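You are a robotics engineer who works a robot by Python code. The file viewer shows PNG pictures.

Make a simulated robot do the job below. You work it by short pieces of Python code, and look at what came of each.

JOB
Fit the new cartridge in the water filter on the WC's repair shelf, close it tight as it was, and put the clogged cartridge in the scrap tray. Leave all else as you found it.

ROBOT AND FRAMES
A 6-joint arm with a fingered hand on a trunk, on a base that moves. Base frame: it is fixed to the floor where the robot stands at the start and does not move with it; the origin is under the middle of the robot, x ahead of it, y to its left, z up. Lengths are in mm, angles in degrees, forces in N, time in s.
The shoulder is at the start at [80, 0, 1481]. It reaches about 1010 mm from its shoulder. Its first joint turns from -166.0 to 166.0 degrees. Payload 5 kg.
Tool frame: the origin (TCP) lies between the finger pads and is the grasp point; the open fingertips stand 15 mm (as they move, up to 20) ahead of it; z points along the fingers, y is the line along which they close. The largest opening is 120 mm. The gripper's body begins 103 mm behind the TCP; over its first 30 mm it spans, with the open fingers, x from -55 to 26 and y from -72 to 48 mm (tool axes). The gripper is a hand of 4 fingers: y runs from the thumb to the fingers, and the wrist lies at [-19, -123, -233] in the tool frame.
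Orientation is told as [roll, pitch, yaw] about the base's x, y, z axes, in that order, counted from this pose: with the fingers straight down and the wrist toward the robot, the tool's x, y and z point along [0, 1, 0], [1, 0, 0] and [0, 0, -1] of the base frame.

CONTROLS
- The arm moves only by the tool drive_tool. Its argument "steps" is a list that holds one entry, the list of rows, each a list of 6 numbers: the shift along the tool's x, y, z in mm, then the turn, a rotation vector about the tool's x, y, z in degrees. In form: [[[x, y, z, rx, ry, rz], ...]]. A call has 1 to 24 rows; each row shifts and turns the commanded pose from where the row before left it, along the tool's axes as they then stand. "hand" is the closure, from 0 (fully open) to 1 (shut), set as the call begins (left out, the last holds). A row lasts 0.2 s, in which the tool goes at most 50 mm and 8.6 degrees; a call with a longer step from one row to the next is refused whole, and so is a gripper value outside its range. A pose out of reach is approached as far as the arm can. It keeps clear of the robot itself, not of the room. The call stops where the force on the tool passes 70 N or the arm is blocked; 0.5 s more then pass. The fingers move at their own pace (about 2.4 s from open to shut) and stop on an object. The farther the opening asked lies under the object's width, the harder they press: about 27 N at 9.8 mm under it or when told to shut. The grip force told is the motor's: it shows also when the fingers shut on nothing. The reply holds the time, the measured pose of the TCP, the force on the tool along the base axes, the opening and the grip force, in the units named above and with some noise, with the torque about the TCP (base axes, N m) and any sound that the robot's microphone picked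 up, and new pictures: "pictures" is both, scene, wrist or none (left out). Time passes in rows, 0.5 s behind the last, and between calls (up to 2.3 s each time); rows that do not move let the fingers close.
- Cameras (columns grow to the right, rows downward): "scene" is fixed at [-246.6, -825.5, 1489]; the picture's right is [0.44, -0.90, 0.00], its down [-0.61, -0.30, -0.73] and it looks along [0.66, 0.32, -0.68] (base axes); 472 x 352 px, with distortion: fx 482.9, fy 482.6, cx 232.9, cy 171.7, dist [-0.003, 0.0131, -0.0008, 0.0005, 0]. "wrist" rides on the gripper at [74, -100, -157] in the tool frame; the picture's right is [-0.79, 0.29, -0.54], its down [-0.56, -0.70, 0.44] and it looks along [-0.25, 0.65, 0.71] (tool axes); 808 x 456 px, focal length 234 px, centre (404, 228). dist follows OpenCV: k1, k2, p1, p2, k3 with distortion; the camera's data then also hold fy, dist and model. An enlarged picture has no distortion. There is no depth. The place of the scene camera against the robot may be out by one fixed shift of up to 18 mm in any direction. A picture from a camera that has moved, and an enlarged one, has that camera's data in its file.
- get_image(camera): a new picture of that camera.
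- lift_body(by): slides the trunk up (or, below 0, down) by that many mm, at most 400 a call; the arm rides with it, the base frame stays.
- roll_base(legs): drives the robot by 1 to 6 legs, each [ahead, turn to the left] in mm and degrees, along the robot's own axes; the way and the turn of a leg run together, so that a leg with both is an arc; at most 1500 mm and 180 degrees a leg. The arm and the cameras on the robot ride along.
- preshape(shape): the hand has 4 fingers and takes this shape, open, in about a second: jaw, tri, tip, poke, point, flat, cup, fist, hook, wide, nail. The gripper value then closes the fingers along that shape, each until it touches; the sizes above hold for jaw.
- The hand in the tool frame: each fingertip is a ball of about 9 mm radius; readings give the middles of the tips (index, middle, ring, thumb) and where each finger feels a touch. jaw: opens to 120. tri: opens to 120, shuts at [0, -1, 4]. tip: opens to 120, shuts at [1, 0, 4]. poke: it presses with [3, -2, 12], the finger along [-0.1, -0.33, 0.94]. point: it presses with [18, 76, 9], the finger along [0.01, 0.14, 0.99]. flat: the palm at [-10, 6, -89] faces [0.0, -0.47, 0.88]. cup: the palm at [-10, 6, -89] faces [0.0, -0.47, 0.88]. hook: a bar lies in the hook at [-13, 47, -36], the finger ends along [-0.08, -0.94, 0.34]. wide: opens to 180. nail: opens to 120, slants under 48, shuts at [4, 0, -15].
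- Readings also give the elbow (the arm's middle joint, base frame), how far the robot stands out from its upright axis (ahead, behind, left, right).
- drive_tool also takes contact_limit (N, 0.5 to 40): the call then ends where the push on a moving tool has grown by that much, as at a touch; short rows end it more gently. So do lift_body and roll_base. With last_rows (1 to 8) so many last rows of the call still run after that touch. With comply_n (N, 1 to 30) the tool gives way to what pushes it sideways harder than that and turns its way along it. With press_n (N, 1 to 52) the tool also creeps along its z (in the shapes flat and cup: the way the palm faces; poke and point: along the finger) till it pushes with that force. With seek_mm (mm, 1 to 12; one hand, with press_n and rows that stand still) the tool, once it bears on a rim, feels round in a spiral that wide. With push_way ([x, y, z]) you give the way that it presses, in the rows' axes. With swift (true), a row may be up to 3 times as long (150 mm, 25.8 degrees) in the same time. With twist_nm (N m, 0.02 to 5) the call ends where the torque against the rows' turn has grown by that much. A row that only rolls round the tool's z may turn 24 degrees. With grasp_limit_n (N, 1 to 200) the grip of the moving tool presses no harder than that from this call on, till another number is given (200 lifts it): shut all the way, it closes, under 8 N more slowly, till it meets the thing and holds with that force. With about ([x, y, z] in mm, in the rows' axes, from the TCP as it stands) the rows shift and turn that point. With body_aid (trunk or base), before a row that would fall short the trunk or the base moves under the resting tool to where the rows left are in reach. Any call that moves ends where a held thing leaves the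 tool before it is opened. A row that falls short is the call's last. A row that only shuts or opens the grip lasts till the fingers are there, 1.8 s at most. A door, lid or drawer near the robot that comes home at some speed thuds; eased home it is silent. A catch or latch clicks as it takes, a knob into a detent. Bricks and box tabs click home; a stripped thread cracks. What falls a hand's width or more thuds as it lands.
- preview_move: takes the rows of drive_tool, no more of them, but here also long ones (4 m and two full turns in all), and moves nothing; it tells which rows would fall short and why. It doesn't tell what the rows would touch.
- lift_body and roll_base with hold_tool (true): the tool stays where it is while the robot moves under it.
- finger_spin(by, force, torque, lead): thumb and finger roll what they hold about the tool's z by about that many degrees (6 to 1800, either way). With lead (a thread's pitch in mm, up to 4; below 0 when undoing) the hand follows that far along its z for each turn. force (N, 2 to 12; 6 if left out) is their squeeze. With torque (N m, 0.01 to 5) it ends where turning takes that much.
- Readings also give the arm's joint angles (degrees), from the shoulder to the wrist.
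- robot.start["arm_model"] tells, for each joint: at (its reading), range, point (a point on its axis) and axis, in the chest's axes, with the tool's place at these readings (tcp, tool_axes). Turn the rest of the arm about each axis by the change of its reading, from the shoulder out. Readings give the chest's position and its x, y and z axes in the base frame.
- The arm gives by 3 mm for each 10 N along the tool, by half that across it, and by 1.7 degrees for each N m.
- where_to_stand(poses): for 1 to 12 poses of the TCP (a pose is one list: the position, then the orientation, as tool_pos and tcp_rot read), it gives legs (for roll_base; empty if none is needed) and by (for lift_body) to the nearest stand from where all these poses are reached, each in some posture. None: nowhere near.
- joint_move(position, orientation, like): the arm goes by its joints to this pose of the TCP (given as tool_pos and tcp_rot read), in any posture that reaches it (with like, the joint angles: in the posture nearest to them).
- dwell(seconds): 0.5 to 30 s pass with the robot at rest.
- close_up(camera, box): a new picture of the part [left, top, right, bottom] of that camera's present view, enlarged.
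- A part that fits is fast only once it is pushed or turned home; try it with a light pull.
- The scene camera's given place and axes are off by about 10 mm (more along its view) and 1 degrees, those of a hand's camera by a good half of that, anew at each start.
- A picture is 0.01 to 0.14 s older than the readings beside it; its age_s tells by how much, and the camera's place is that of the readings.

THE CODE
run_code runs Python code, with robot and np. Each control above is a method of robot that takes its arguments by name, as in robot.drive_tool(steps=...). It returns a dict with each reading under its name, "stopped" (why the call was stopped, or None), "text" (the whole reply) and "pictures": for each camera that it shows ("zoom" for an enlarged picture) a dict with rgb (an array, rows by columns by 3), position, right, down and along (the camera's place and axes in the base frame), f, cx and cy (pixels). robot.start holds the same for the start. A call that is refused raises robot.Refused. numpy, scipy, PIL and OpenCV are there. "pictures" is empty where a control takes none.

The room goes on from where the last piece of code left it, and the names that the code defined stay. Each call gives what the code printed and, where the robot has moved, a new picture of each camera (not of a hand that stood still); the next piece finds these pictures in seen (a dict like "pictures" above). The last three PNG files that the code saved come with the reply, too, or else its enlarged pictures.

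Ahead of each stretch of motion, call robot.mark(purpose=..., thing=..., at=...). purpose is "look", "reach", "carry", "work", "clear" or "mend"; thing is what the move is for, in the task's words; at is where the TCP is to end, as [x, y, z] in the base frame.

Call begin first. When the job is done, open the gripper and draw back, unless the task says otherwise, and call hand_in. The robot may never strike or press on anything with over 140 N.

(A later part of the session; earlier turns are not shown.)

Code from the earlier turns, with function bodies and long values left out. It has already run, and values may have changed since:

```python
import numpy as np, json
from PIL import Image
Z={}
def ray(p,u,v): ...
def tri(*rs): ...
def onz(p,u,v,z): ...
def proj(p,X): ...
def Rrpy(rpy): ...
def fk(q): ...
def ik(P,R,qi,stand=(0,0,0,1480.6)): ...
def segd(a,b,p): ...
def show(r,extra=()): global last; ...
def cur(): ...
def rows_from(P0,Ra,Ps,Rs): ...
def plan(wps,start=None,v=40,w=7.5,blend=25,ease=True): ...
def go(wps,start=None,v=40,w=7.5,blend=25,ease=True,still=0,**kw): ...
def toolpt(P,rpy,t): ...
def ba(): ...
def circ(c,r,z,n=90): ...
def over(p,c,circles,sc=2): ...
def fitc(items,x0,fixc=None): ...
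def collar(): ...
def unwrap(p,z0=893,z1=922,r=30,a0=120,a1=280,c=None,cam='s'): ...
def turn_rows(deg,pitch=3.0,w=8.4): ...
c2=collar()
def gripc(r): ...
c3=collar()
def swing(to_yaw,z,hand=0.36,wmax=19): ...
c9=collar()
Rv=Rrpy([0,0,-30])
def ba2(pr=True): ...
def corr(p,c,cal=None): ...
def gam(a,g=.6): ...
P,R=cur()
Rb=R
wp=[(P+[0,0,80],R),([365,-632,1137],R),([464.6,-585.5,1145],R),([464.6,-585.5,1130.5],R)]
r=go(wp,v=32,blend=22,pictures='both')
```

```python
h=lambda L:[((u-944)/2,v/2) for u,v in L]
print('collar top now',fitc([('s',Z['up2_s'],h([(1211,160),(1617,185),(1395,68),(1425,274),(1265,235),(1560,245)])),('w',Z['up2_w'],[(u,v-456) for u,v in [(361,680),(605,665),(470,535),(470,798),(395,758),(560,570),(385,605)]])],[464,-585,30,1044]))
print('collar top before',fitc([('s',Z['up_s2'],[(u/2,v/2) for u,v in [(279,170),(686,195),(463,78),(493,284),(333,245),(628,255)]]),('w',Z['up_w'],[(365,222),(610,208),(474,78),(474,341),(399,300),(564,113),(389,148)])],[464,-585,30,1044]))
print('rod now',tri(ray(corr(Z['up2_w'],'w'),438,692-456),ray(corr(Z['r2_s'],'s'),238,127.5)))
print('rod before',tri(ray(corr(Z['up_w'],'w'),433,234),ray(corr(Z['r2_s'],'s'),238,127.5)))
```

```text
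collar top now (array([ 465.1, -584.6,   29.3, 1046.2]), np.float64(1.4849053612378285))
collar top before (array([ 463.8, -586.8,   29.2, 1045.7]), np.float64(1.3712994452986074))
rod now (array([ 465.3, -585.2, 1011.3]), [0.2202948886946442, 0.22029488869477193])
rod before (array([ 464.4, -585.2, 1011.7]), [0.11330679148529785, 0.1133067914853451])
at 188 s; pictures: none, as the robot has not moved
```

```python
P,R=cur()
rows=plan([([P[0]-0.2,P[1]-0.2,1004],R)],v=6.2,blend=2);print(len(rows))
r=show(robot.drive_tool(steps=[rows],contact_limit=6,pictures='both'),('fingertips',))
d1=collar()
Image.fromarray(np.vstack([unwrap(c9,z1=935),unwrap(d1,z1=935)])).save('a.png')
Image.fromarray(np.hstack([gam(c9['rgb']),gam(d1['rgb'])])).resize((1888,702),Image.BICUBIC).save('b.png')
```

```text
22
{'clock': 193.5, 'stopped': "stopped in row 22: the force on the tool changed by as much as was asked; the commanded pose now lies on the row's line, as far along as the tool got", 'tool_pos': [464.5, -584.4, 1010.0], 'tcp_rot': [0.2, 0.2, -29.9], 'force': [-0.8, -0.8, 0.5], 'wrist_torque': [0.0, -0.03, -0.01], 'finger_gap': 44.6, 'gripper_force': 27.1, 'fingertips': [[12.4, 32.2, 5.0], [-11.1, 31.5, 4.8], [-32.8, -4.9, -77.5], [-1.0, -35.9, 5.0]]}
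    {'touch': [[8.8, 27.1, 4.6], [-9.1, 26.2, 5.2], None, [-1.6, -28.4, 4.2]], "joints allow a turn about the tool's z of": [90.0, -100.0], 'stopped in row 22': "the force on the tool changed by as much as was asked; the commanded pose now lies on the row's line, as far along as the tool got"}
at 194 s; pictures: scene, wrist, a.png, b.png
```

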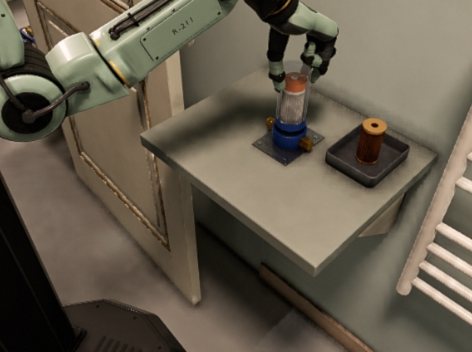

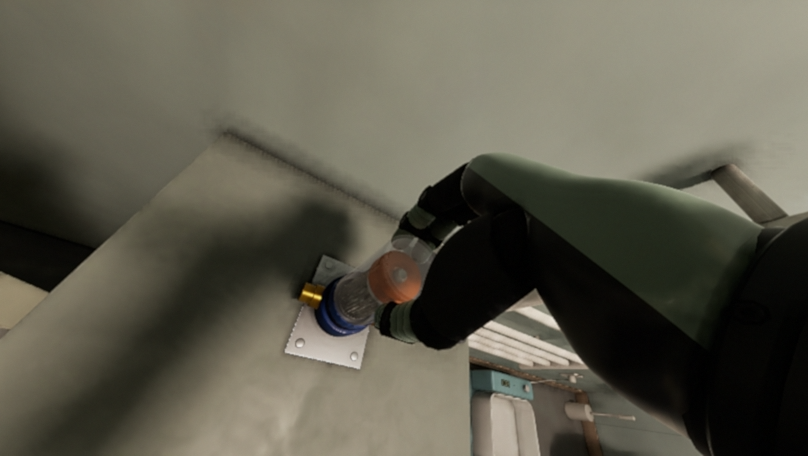

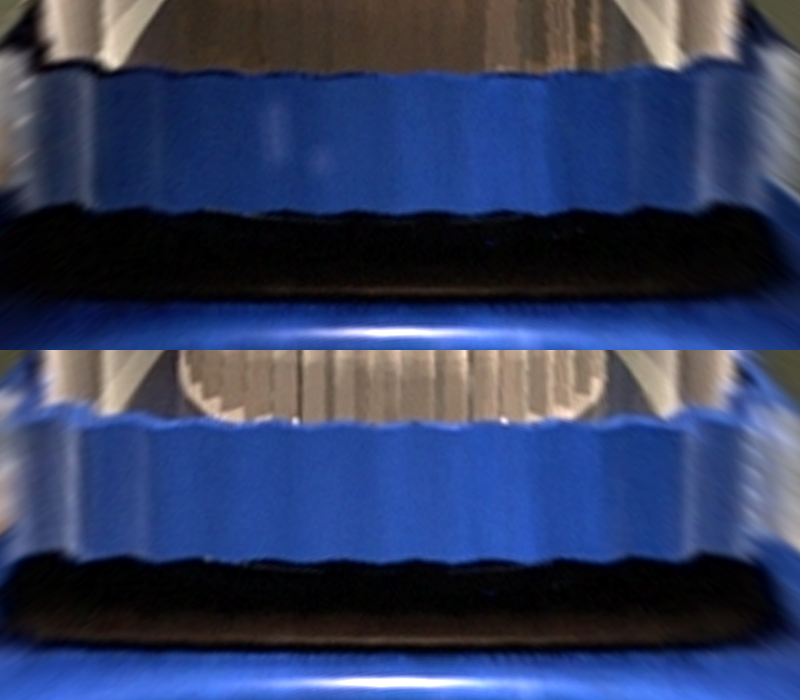

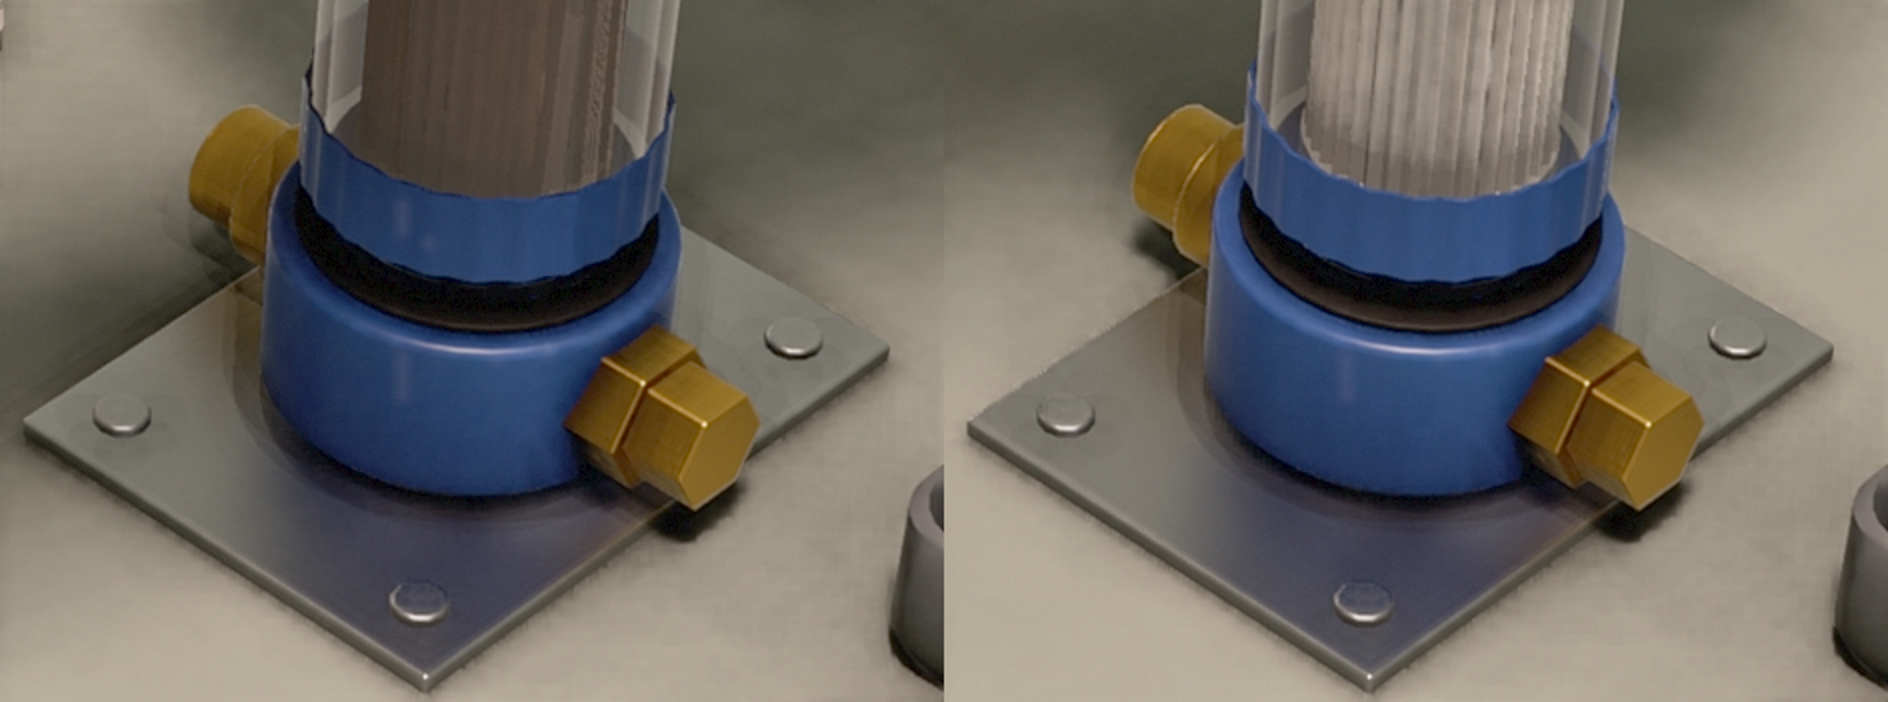

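```python
robot.mark(purpose='work',thing='filter bowl',at=[464.2,-585,1001])
rows=turn_rows(-84,pitch=3)
rows[0][2]+=1.2;rows[1][2]+=0.8
r=show(robot.drive_tool(steps=[rows],about=[0.3,-0.5,0],twist_nm=0.3),('fingertips','joint angles'))
def height(p):
    u=unwrap(p,z1=935).astype(float)[:,250:550];b=(u[...,2]-u[...,0]).mean(1)
    g=np.convolve(np.gradient(b),np.ones(5)/5,'same');return round(935-.12*np.argmax(g[:200]),2)
d2=collar();print([height(x) for x in (Z['ref_collar'],c2,c3,c9,d1,d2)])
Image.fromarray(np.vstack([unwrap(d1,z1=935),unwrap(d2,z1=935)])).save('a.png')
```

```text
{'clock': 196.0, 'stopped': None, 'tool_pos': [461.9, -584.9, 1009.6], 'tcp_rot': [0.1, -0.1, -113.7], 'force': [-2.1, -1.0, 4.3], 'wrist_torque': [-0.03, -0.01, 0.05], 'finger_gap': 44.2, 'gripper_force': 26.8, 'fingertips': [[12.4, 32.2, 5.0], [-11.1, 31.5, 4.8], [-32.8, -4.9, -77.5], [0.9, -36.1, 4.4]], 'joint angles': [-65.5, 16.6, 0.0, 93.2, -39.3, -108.8, 81.8]}
    {'touch': [[9.2, 27.1, 5.2], [-8.4, 26.1, 5.1], None, [-1.0, -29.0, 3.2]], "joints allow a turn about the tool's z of": [10.0, -180.0]}
[np.float64(917.48), np.float64(918.92), np.float64(920.36), np.float64(926.24), np.float64(926.48), np.float64(925.76)]
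at 196 s; pictures: scene, wrist, a.png
```

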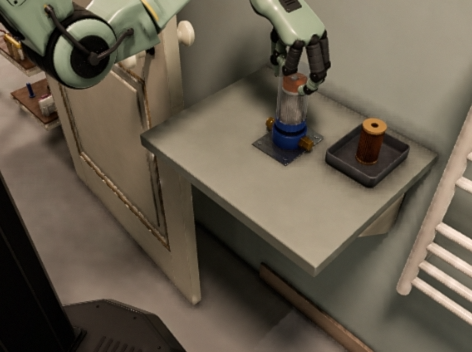

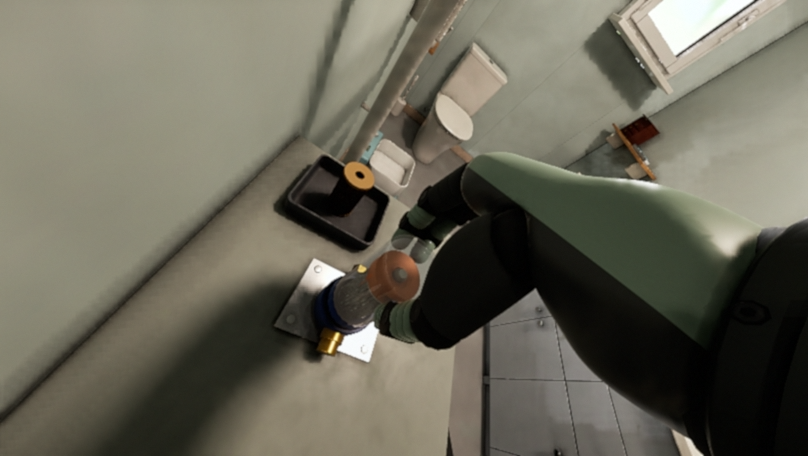

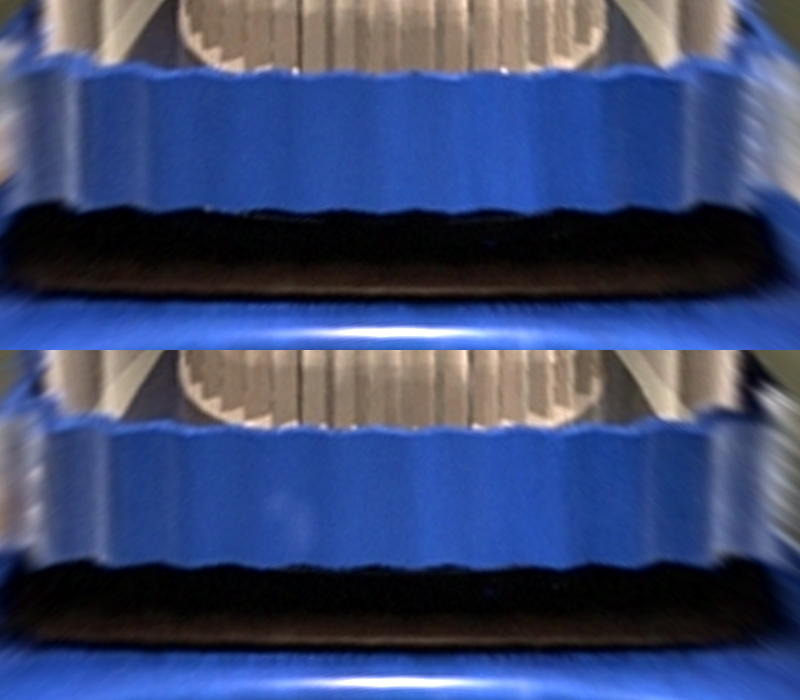

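```python
C=np.array([464.2,-584.7])
def stroke(z):
    swing(65,z)
    r=show(robot.drive_tool(steps=[[[0]*6]*3],hand=0.85),('fingertips',))
    r=show(robot.drive_tool(steps=[turn_rows(-179,pitch=3.6)],about=[0.3,-0.4,0],twist_nm=0.3))
    d=collar();print('collar',height(d));return r,d
r,d3=stroke(1008)
if r['stopped'] is None and abs(height(d3)-924.27)<.5:
    r,d4=stroke(1006.5)
    Image.fromarray(np.vstack([unwrap(Z['ref_collar'],z1=935),unwrap(d4,z1=935)])).save('a.png')
```

```text
{'clock': 201.5, 'stopped': None, 'tool_pos': [466.4, -584.8, 1007.3], 'tcp_rot': [0.2, -0.3, 64.9], 'force': [-1.1, 0.6, -0.1], 'wrist_torque': [0.02, -0.02, 0.02], 'finger_gap': 78.2, 'gripper_force': 0.0}
    {"joints allow a turn about the tool's z of": [190.0, 0.0]}
{'clock': 203.4, 'stopped': None, 'tool_pos': [466.5, -584.3, 1006.8], 'tcp_rot': [0.3, -0.3, 64.9], 'force': [1.1, 2.2, -0.4], 'wrist_torque': [0.03, 0.02, 0.01], 'finger_gap': 45.5, 'gripper_force': 26.2, 'fingertips': [[11.4, 31.2, 6.2], [-11.7, 31.4, 4.3], [-33.0, -7.1, -75.5], [0.3, -35.7, 3.0]]}
    {'mean force': [0.52, 0.76, 0.03], 'touch': [[9.0, 27.3, 5.3], [-9.0, 25.3, 5.7], None, [-0.3, -29.0, 4.4]], "joints allow a turn about the tool's z of": [190.0, 0.0]}
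{'clock': 208.3, 'stopped': None, 'tool_pos': [463.6, -585.2, 1006.5], 'tcp_rot': [0.2, -0.1, -114.3], 'force': [-3.7, 1.6, 0.1], 'wrist_torque': [-0.03, 0.02, 0.03], 'finger_gap': 44.3, 'gripper_force': 27.0}
    {'touch': [[8.7, 25.7, 5.1], [-9.5, 25.2, 5.0], None, [-0.7, -30.2, 3.5]], "joints allow a turn about the tool's z of": [10.0, -180.0]}
collar 924.2
{'clock': 212.9, 'stopped': None, 'tool_pos': [464.5, -584.0, 1005.8], 'tcp_rot': [0.2, 0.1, 65.2], 'force': [0.5, -0.5, -0.4], 'wrist_torque': [0.02, -0.02, 0.05], 'finger_gap': 77.4, 'gripper_force': 0.1}
    {"joints allow a turn about the tool's z of": [190.0, 0.0]}
{'clock': 214.8, 'stopped': None, 'tool_pos': [464.9, -583.8, 1005.5], 'tcp_rot': [0.4, 0.1, 64.9], 'force': [0.3, 1.0, 0.9], 'wrist_torque': [-0.05, 0.03, -0.07], 'finger_gap': 45.2, 'gripper_force': 26.9, 'fingertips': [[11.8, 31.7, 5.7], [-10.3, 31.8, 5.2], [-33.2, -7.7, -74.8], [0.3, -35.1, 4.0]]}
    {'mean force': [0.14, 0.42, 0.15], 'touch': [[8.7, 26.9, 4.7], [-9.8, 27.2, 5.0], None, [0.7, -28.2, 4.1]], "joints allow a turn about the tool's z of": [190.0, 0.0]}
{'clock': 219.7, 'stopped': None, 'tool_pos': [463.0, -584.3, 1003.6], 'tcp_rot': [-0.3, 0.3, -113.8], 'force': [0.5, -0.7, 2.9], 'wrist_torque': [-0.07, 0.05, 0.04], 'finger_gap': 44.5, 'gripper_force': 27.4}
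    {'touch': [[9.3, 26.5, 4.4], [-8.9, 26.3, 4.9], None, [0.6, -29.1, 3.7]], "joints allow a turn about the tool's z of": [10.0, -180.0]}
collar 922.76
at 220 s; pictures: scene, wrist, a.png
```

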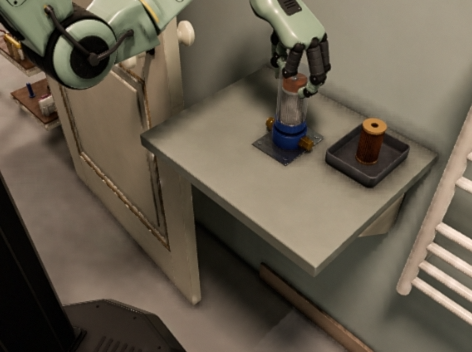

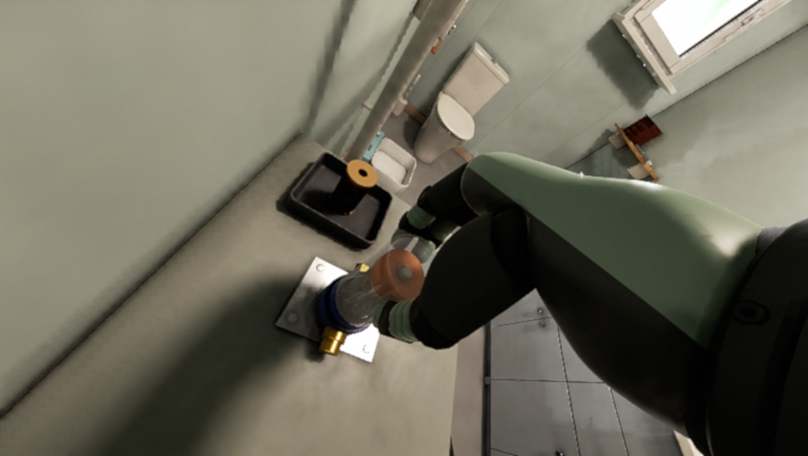

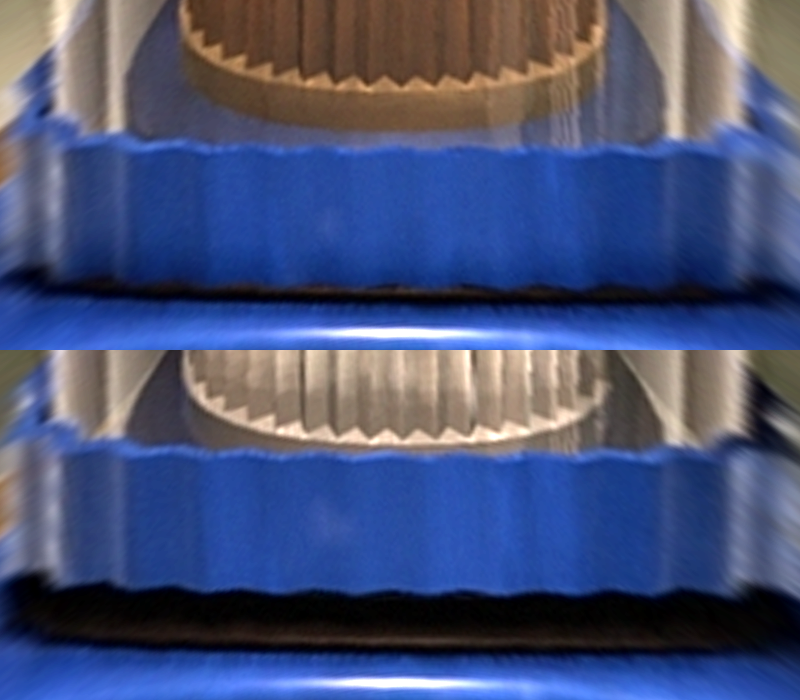

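```python
hs=height(d4)
for z in (1005,1003.5,1002):
    r,d5=stroke(z);h5=height(d5)
    if r['stopped'] is not None or abs(hs-1.5-h5)>.5: print('check');break
    hs=h5
print(height(Z['ref_collar']))
Image.fromarray(np.vstack([unwrap(Z['ref_collar'],z1=935),unwrap(d5,z1=935)])).save('a.png')
```

```text
{'clock': 224.3, 'stopped': None, 'tool_pos': [465.2, -584.9, 1005.2], 'tcp_rot': [0.1, -0.2, 65.0], 'force': [0.1, -0.6, 0.6], 'wrist_torque': [0.0, 0.01, 0.03], 'finger_gap': 77.3, 'gripper_force': 0.0}
    {"joints allow a turn about the tool's z of": [190.0, 0.0]}
{'clock': 226.2, 'stopped': None, 'tool_pos': [465.3, -584.6, 1004.9], 'tcp_rot': [0.2, -0.1, 64.8], 'force': [-0.4, 0.5, -0.3], 'wrist_torque': [0.0, 0.01, 0.01], 'finger_gap': 44.7, 'gripper_force': 26.8, 'fingertips': [[12.0, 33.0, 5.8], [-10.3, 31.7, 4.7], [-33.2, -7.3, -75.3], [-0.1, -34.8, 4.7]]}
    {'mean force': [-0.06, 0.58, 0.15], 'touch': [[8.3, 27.2, 4.6], [-8.8, 26.0, 5.4], None, [-0.2, -29.6, 3.6]], "joints allow a turn about the tool's z of": [190.0, 0.0]}
{'clock': 231.1, 'stopped': None, 'tool_pos': [462.3, -585.1, 1004.0], 'tcp_rot': [0.1, 0.0, -114.0], 'force': [-4.4, 1.8, 2.5], 'wrist_torque': [-0.05, 0.03, 0.05], 'finger_gap': 43.2, 'gripper_force': 27.5}
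    {'touch': [[8.7, 27.1, 4.9], [-8.8, 25.4, 5.4], None, [0.1, -30.4, 4.4]], "joints allow a turn about the tool's z of": [10.0, -180.0]}
collar 921.32
{'clock': 236.5, 'stopped': None, 'tool_pos': [464.9, -583.9, 1004.4], 'tcp_rot': [0.3, -0.1, 64.9], 'force': [-0.9, 0.7, 0.0], 'wrist_torque': [0.0, -0.01, 0.02], 'finger_gap': 79.2, 'gripper_force': 0.0}
    {"joints allow a turn about the tool's z of": [190.0, 0.0]}
{'clock': 238.4, 'stopped': None, 'tool_pos': [465.2, -583.9, 1004.3], 'tcp_rot': [0.2, 0.0, 64.8], 'force': [1.6, 0.7, -1.0], 'wrist_torque': [-0.02, 0.02, 0.03], 'finger_gap': 44.7, 'gripper_force': 26.9, 'fingertips': [[10.5, 33.2, 5.3], [-11.9, 31.2, 4.9], [-33.7, -7.1, -74.5], [0.0, -35.9, 4.0]]}
    {'mean force': [0.44, 0.65, -0.06], 'touch': [[8.9, 27.0, 4.8], [-10.0, 25.2, 5.4], None, [-0.1, -29.4, 4.0]], "joints allow a turn about the tool's z of": [190.0, 0.0]}
{'clock': 243.4, 'stopped': None, 'tool_pos': [463.8, -585.3, 1002.2], 'tcp_rot': [0.0, -0.4, -114.6], 'force': [-3.4, 1.1, 2.3], 'wrist_torque': [0.11, -0.03, 0.08], 'finger_gap': 43.7, 'gripper_force': 26.9}
    {'touch': [[9.1, 26.4, 4.4], [-8.3, 25.4, 5.5], None, [-0.4, -29.8, 3.9]], "joints allow a turn about the tool's z of": [10.0, -180.0]}
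collar 919.76
{'clock': 248.4, 'stopped': None, 'tool_pos': [464.8, -583.9, 1001.9], 'tcp_rot': [0.2, -0.4, 65.6], 'force': [0.6, 0.8, -0.1], 'wrist_torque': [0.01, -0.01, 0.0], 'finger_gap': 77.8, 'gripper_force': 0.1}
    {"joints allow a turn about the tool's z of": [190.0, 0.0]}
{'clock': 250.3, 'stopped': None, 'tool_pos': [464.8, -583.9, 1001.5], 'tcp_rot': [0.5, -0.3, 65.4], 'force': [-0.4, 0.3, -0.9], 'wrist_torque': [-0.04, 0.0, 0.01], 'finger_gap': 45.5, 'gripper_force': 27.2, 'fingertips': [[11.8, 31.7, 4.8], [-11.4, 32.0, 5.3], [-32.5, -6.5, -76.1], [-0.1, -34.2, 2.7]]}
    {'mean force': [0.08, 0.16, 0.13], 'touch': [[9.3, 26.7, 4.6], [-9.3, 26.7, 5.6], None, [-0.1, -28.7, 2.8]], "joints allow a turn about the tool's z of": [190.0, 0.0]}
{'clock': 255.3, 'stopped': None, 'tool_pos': [463.0, -585.6, 1000.6], 'tcp_rot': [-0.1, 0.0, -114.0], 'force': [-0.4, -0.4, 0.8], 'wrist_torque': [-0.08, 0.02, 0.04], 'finger_gap': 44.2, 'gripper_force': 27.2}
    {'touch': [[8.8, 25.7, 5.1], [-8.4, 26.1, 5.5], None, [0.5, -29.1, 3.0]], "joints allow a turn about the tool's z of": [10.0, -180.0]}
collar 918.44
917.48
at 255 s; pictures: scene, wrist, a.png
```

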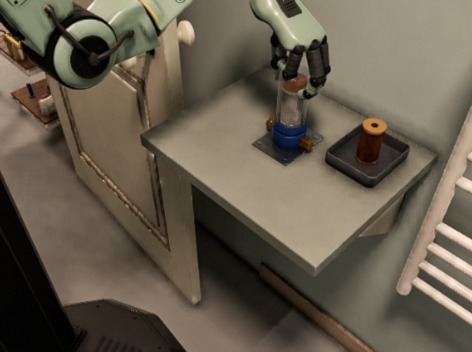

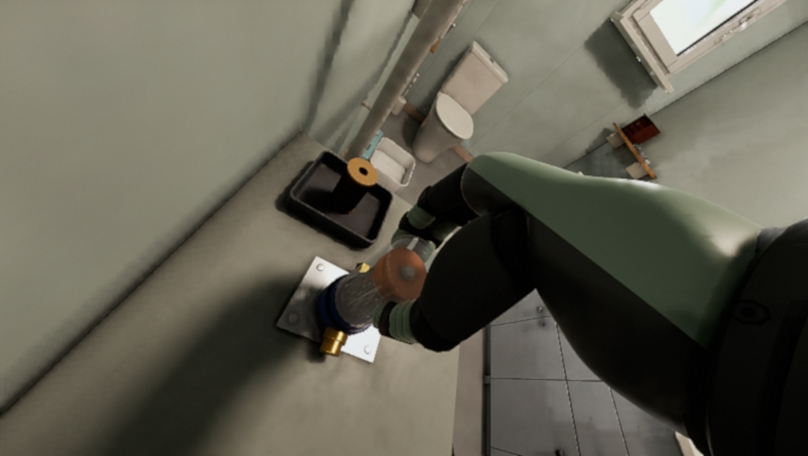

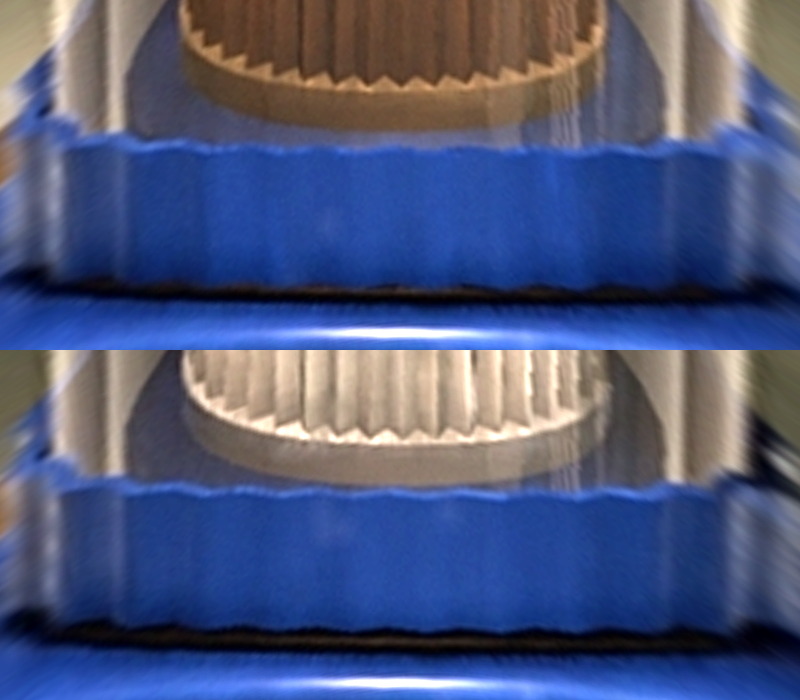

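```python
swing(50,1000.5)
r=show(robot.drive_tool(steps=[[[0]*6]*3],hand=0.85),('fingertips',));y0=r['tcp_rot'][2]
rows=turn_rows(-72,pitch=3.6)[:-1]+[[0,0,.05,0,0,5]]+[[0,0,.025,0,0,2.5]]*14
print(len(rows),sum(x[5] for x in rows))
r=show(robot.drive_tool(steps=[rows],about=[0.3,-0.4,0],twist_nm=0.45),('fingertips',))
d6=collar();print('turned',y0-r['tcp_rot'][2],'collar',height(d6))
Image.fromarray(np.vstack([unwrap(Z['ref_collar'],z1=925),unwrap(d6,z1=925)])).save('a.png')
```

```text
{'clock': 259.7, 'stopped': None, 'tool_pos': [465.0, -583.3, 1001.1], 'tcp_rot': [0.1, -0.3, 50.2], 'force': [0.0, 0.4, -0.5], 'wrist_torque': [-0.01, -0.01, 0.01], 'finger_gap': 76.8, 'gripper_force': 0.0}
    {"joints allow a turn about the tool's z of": [180.0, -20.0]}
{'clock': 261.6, 'stopped': None, 'tool_pos': [465.1, -583.5, 1000.6], 'tcp_rot': [0.2, -0.1, 50.0], 'force': [-1.3, 0.5, -0.8], 'wrist_torque': [-0.03, 0.0, 0.01], 'finger_gap': 45.8, 'gripper_force': 27.2, 'fingertips': [[10.7, 31.7, 5.2], [-11.4, 32.3, 5.1], [-33.2, -7.3, -74.2], [0.0, -36.1, 3.9]]}
    {'mean force': [-0.03, 0.53, 0.05], 'touch': [[8.1, 25.9, 4.7], [-11.9, 25.1, 5.1], None, [-0.6, -28.7, 4.0]], "joints allow a turn about the tool's z of": [180.0, -20.0]}
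24 108.0
{'clock': 268.8, 'stopped': 'stopped in row 24: the torque grew by the amount asked; the commanded pose is now the measured one', 'tool_pos': [464.5, -585.9, 999.1], 'tcp_rot': [0.6, 0.0, -52.4], 'force': [0.9, 0.2, 0.2], 'wrist_torque': [-0.01, -0.05, 0.4], 'finger_gap': 44.5, 'gripper_force': 26.9, 'fingertips': [[12.2, 31.2, 5.6], [-11.0, 33.3, 5.3], [-32.5, -4.7, -77.0], [1.2, -36.0, 4.8]]}
    {'touch': [[9.5, 26.0, 4.9], [-9.4, 26.3, 4.8], None, [0.0, -29.1, 4.0]], "joints allow a turn about the tool's z of": [70.0, -120.0], 'stopped in row 24': 'the torque grew by the amount asked; the commanded pose is now the measured one'}
turned 102.4 collar 917.48
at 269 s; pictures: scene, wrist, a.png
```

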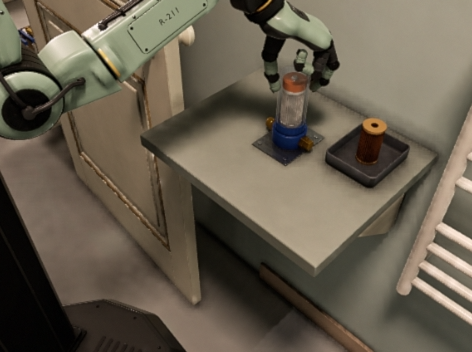

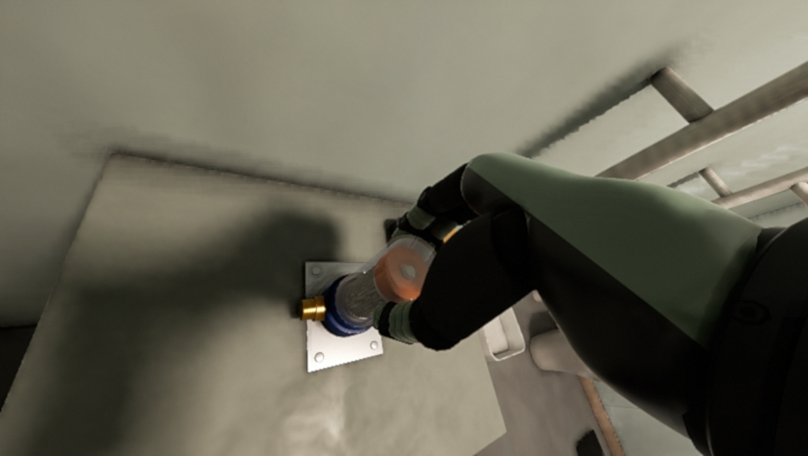

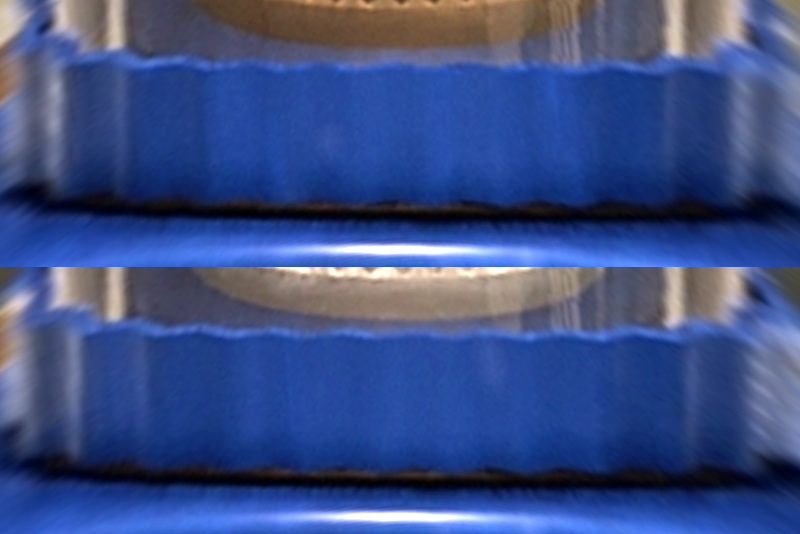

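```python
r=show(robot.drive_tool(steps=[[[0,0,0,0,0,1.2]]*5],about=[0.3,-0.4,0],twist_nm=0.22),('fingertips',))
d7=collar();print('turned',y0-r['tcp_rot'][2],'collar',height(d7))
Image.fromarray(np.vstack([unwrap(Z['ref_collar'],z1=925),unwrap(d6,z1=925),unwrap(d7,z1=925)])).save('a.png')
```

```text
{'clock': 270.1, 'stopped': 'stopped in row 4: the torque grew by the amount asked; the commanded pose is now the measured one', 'tool_pos': [465.3, -584.6, 998.4], 'tcp_rot': [0.6, -0.3, -54.6], 'force': [0.2, 0.2, 1.0], 'wrist_torque': [0.01, 0.02, 0.57], 'finger_gap': 44.4, 'gripper_force': 26.7, 'fingertips': [[12.2, 31.2, 5.6], [-11.0, 33.3, 5.3], [-32.5, -4.7, -77.0], [-1.4, -35.9, 3.3]]}
    {'touch': [[9.1, 24.8, 5.0], [-8.2, 27.0, 5.5], None, [-2.7, -28.9, 2.8]], "joints allow a turn about the tool's z of": [70.0, -130.0], 'stopped in row 4': 'the torque grew by the amount asked; the commanded pose is now the measured one'}
turned 104.6 collar 917.48
at 270 s; pictures: scene, wrist, a.png
```

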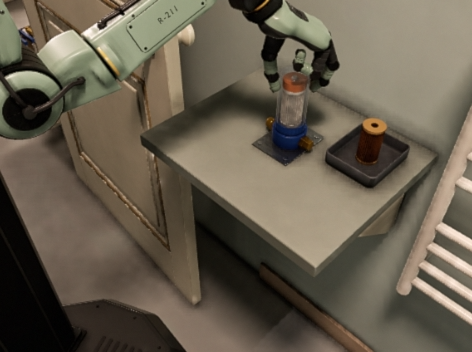

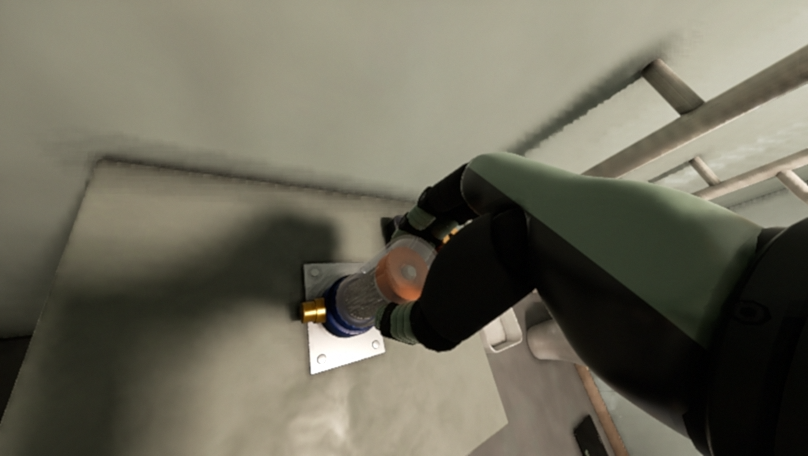

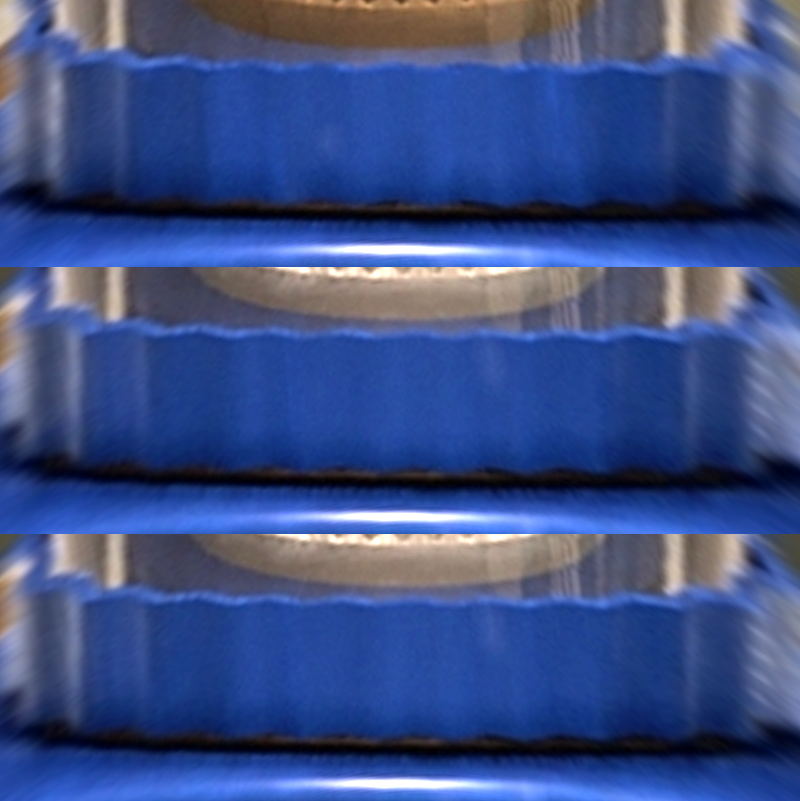

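```python
P,R=cur()
robot.mark(purpose='clear',thing='filter bowl',at=[330,-520,1110])
rows=[[0.]*6]*3+plan([(P+[0,0,70],R),([330,-520,1110],[0,0,-40])],v=30,blend=20)
print(robot.preview_move(steps=[rows])['text'])
r=show(robot.drive_tool(steps=[rows],hand=0.0,pictures='both'))
e=collar();print(height(e),height(Z['ref_collar']))
f1=robot.close_up(camera='scene',box=[215,55,425,200])['pictures']['zoom']
f2=robot.close_up(camera='scene',box=[255,55,334,114])['pictures']['zoom']
Image.fromarray(np.vstack([np.hstack([Z['ref_top']['rgb'],f2['rgb']]),np.hstack([Z['ref_collar']['rgb'],e['rgb']])])).save('a.png')
Image.fromarray(f1['rgb']).resize((944,702),Image.BICUBIC).save('b.png')
```

```text
every row is in reach
fingertips at the last pose, as now bent (base frame): [[362.0, -530.0, 1106.0], [348.0, -548.0, 1106.0], [305.0, -540.0, 1188.0], [303.0, -496.0, 1108.0]]
{'clock': 274.9, 'stopped': None, 'tool_pos': [330.6, -519.4, 1109.3], 'tcp_rot': [0.0, 0.1, -40.9], 'force': [0.2, 1.3, 0.3], 'wrist_torque': [0.01, 0.0, 0.0], 'finger_gap': 114.7, 'gripper_force': 0.0}
    {"joints allow a turn about the tool's z of": [40.0, -60.0]}
917.48 917.48
at 275 s; pictures: scene, wrist, a.png, b.png
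```

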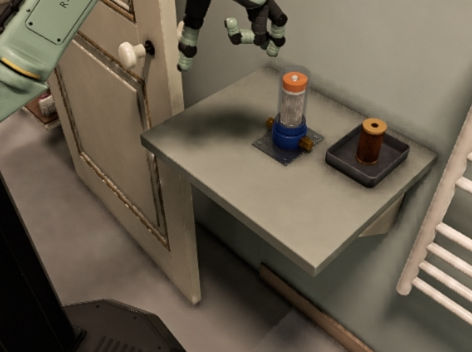

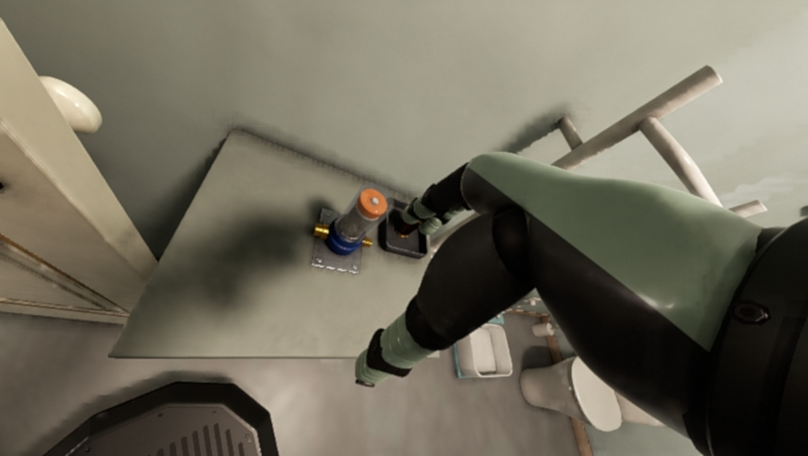

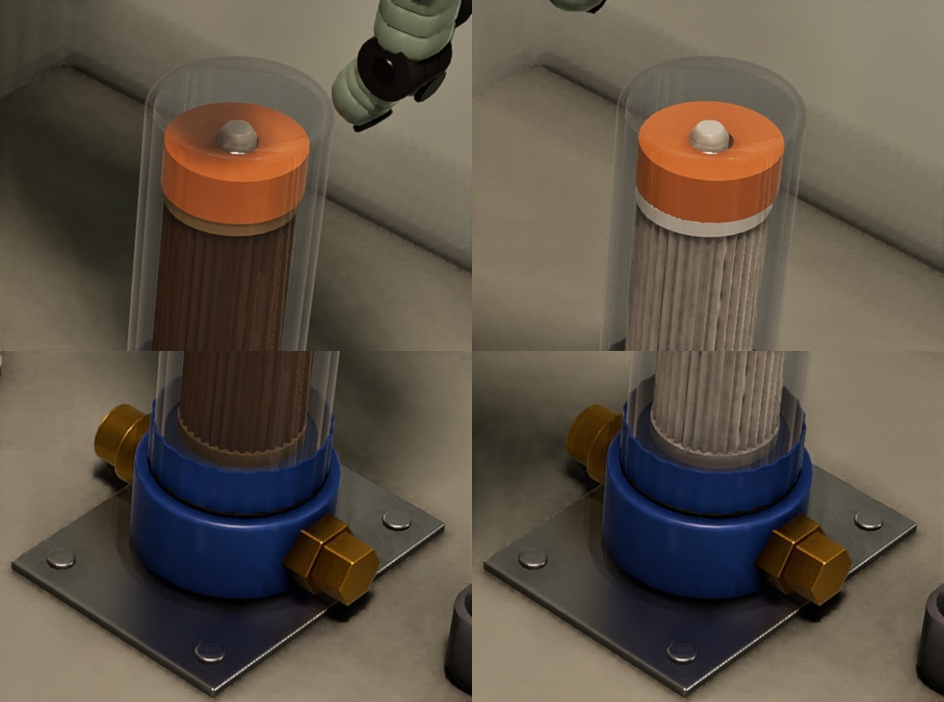

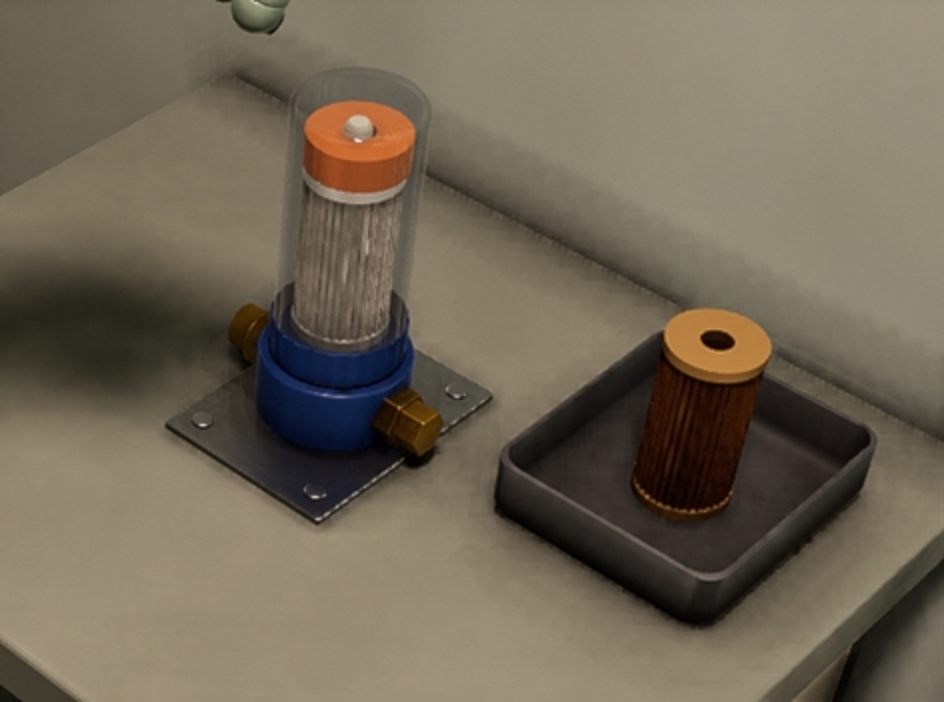

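Request:
hand_in()

```text
Handed in.
```

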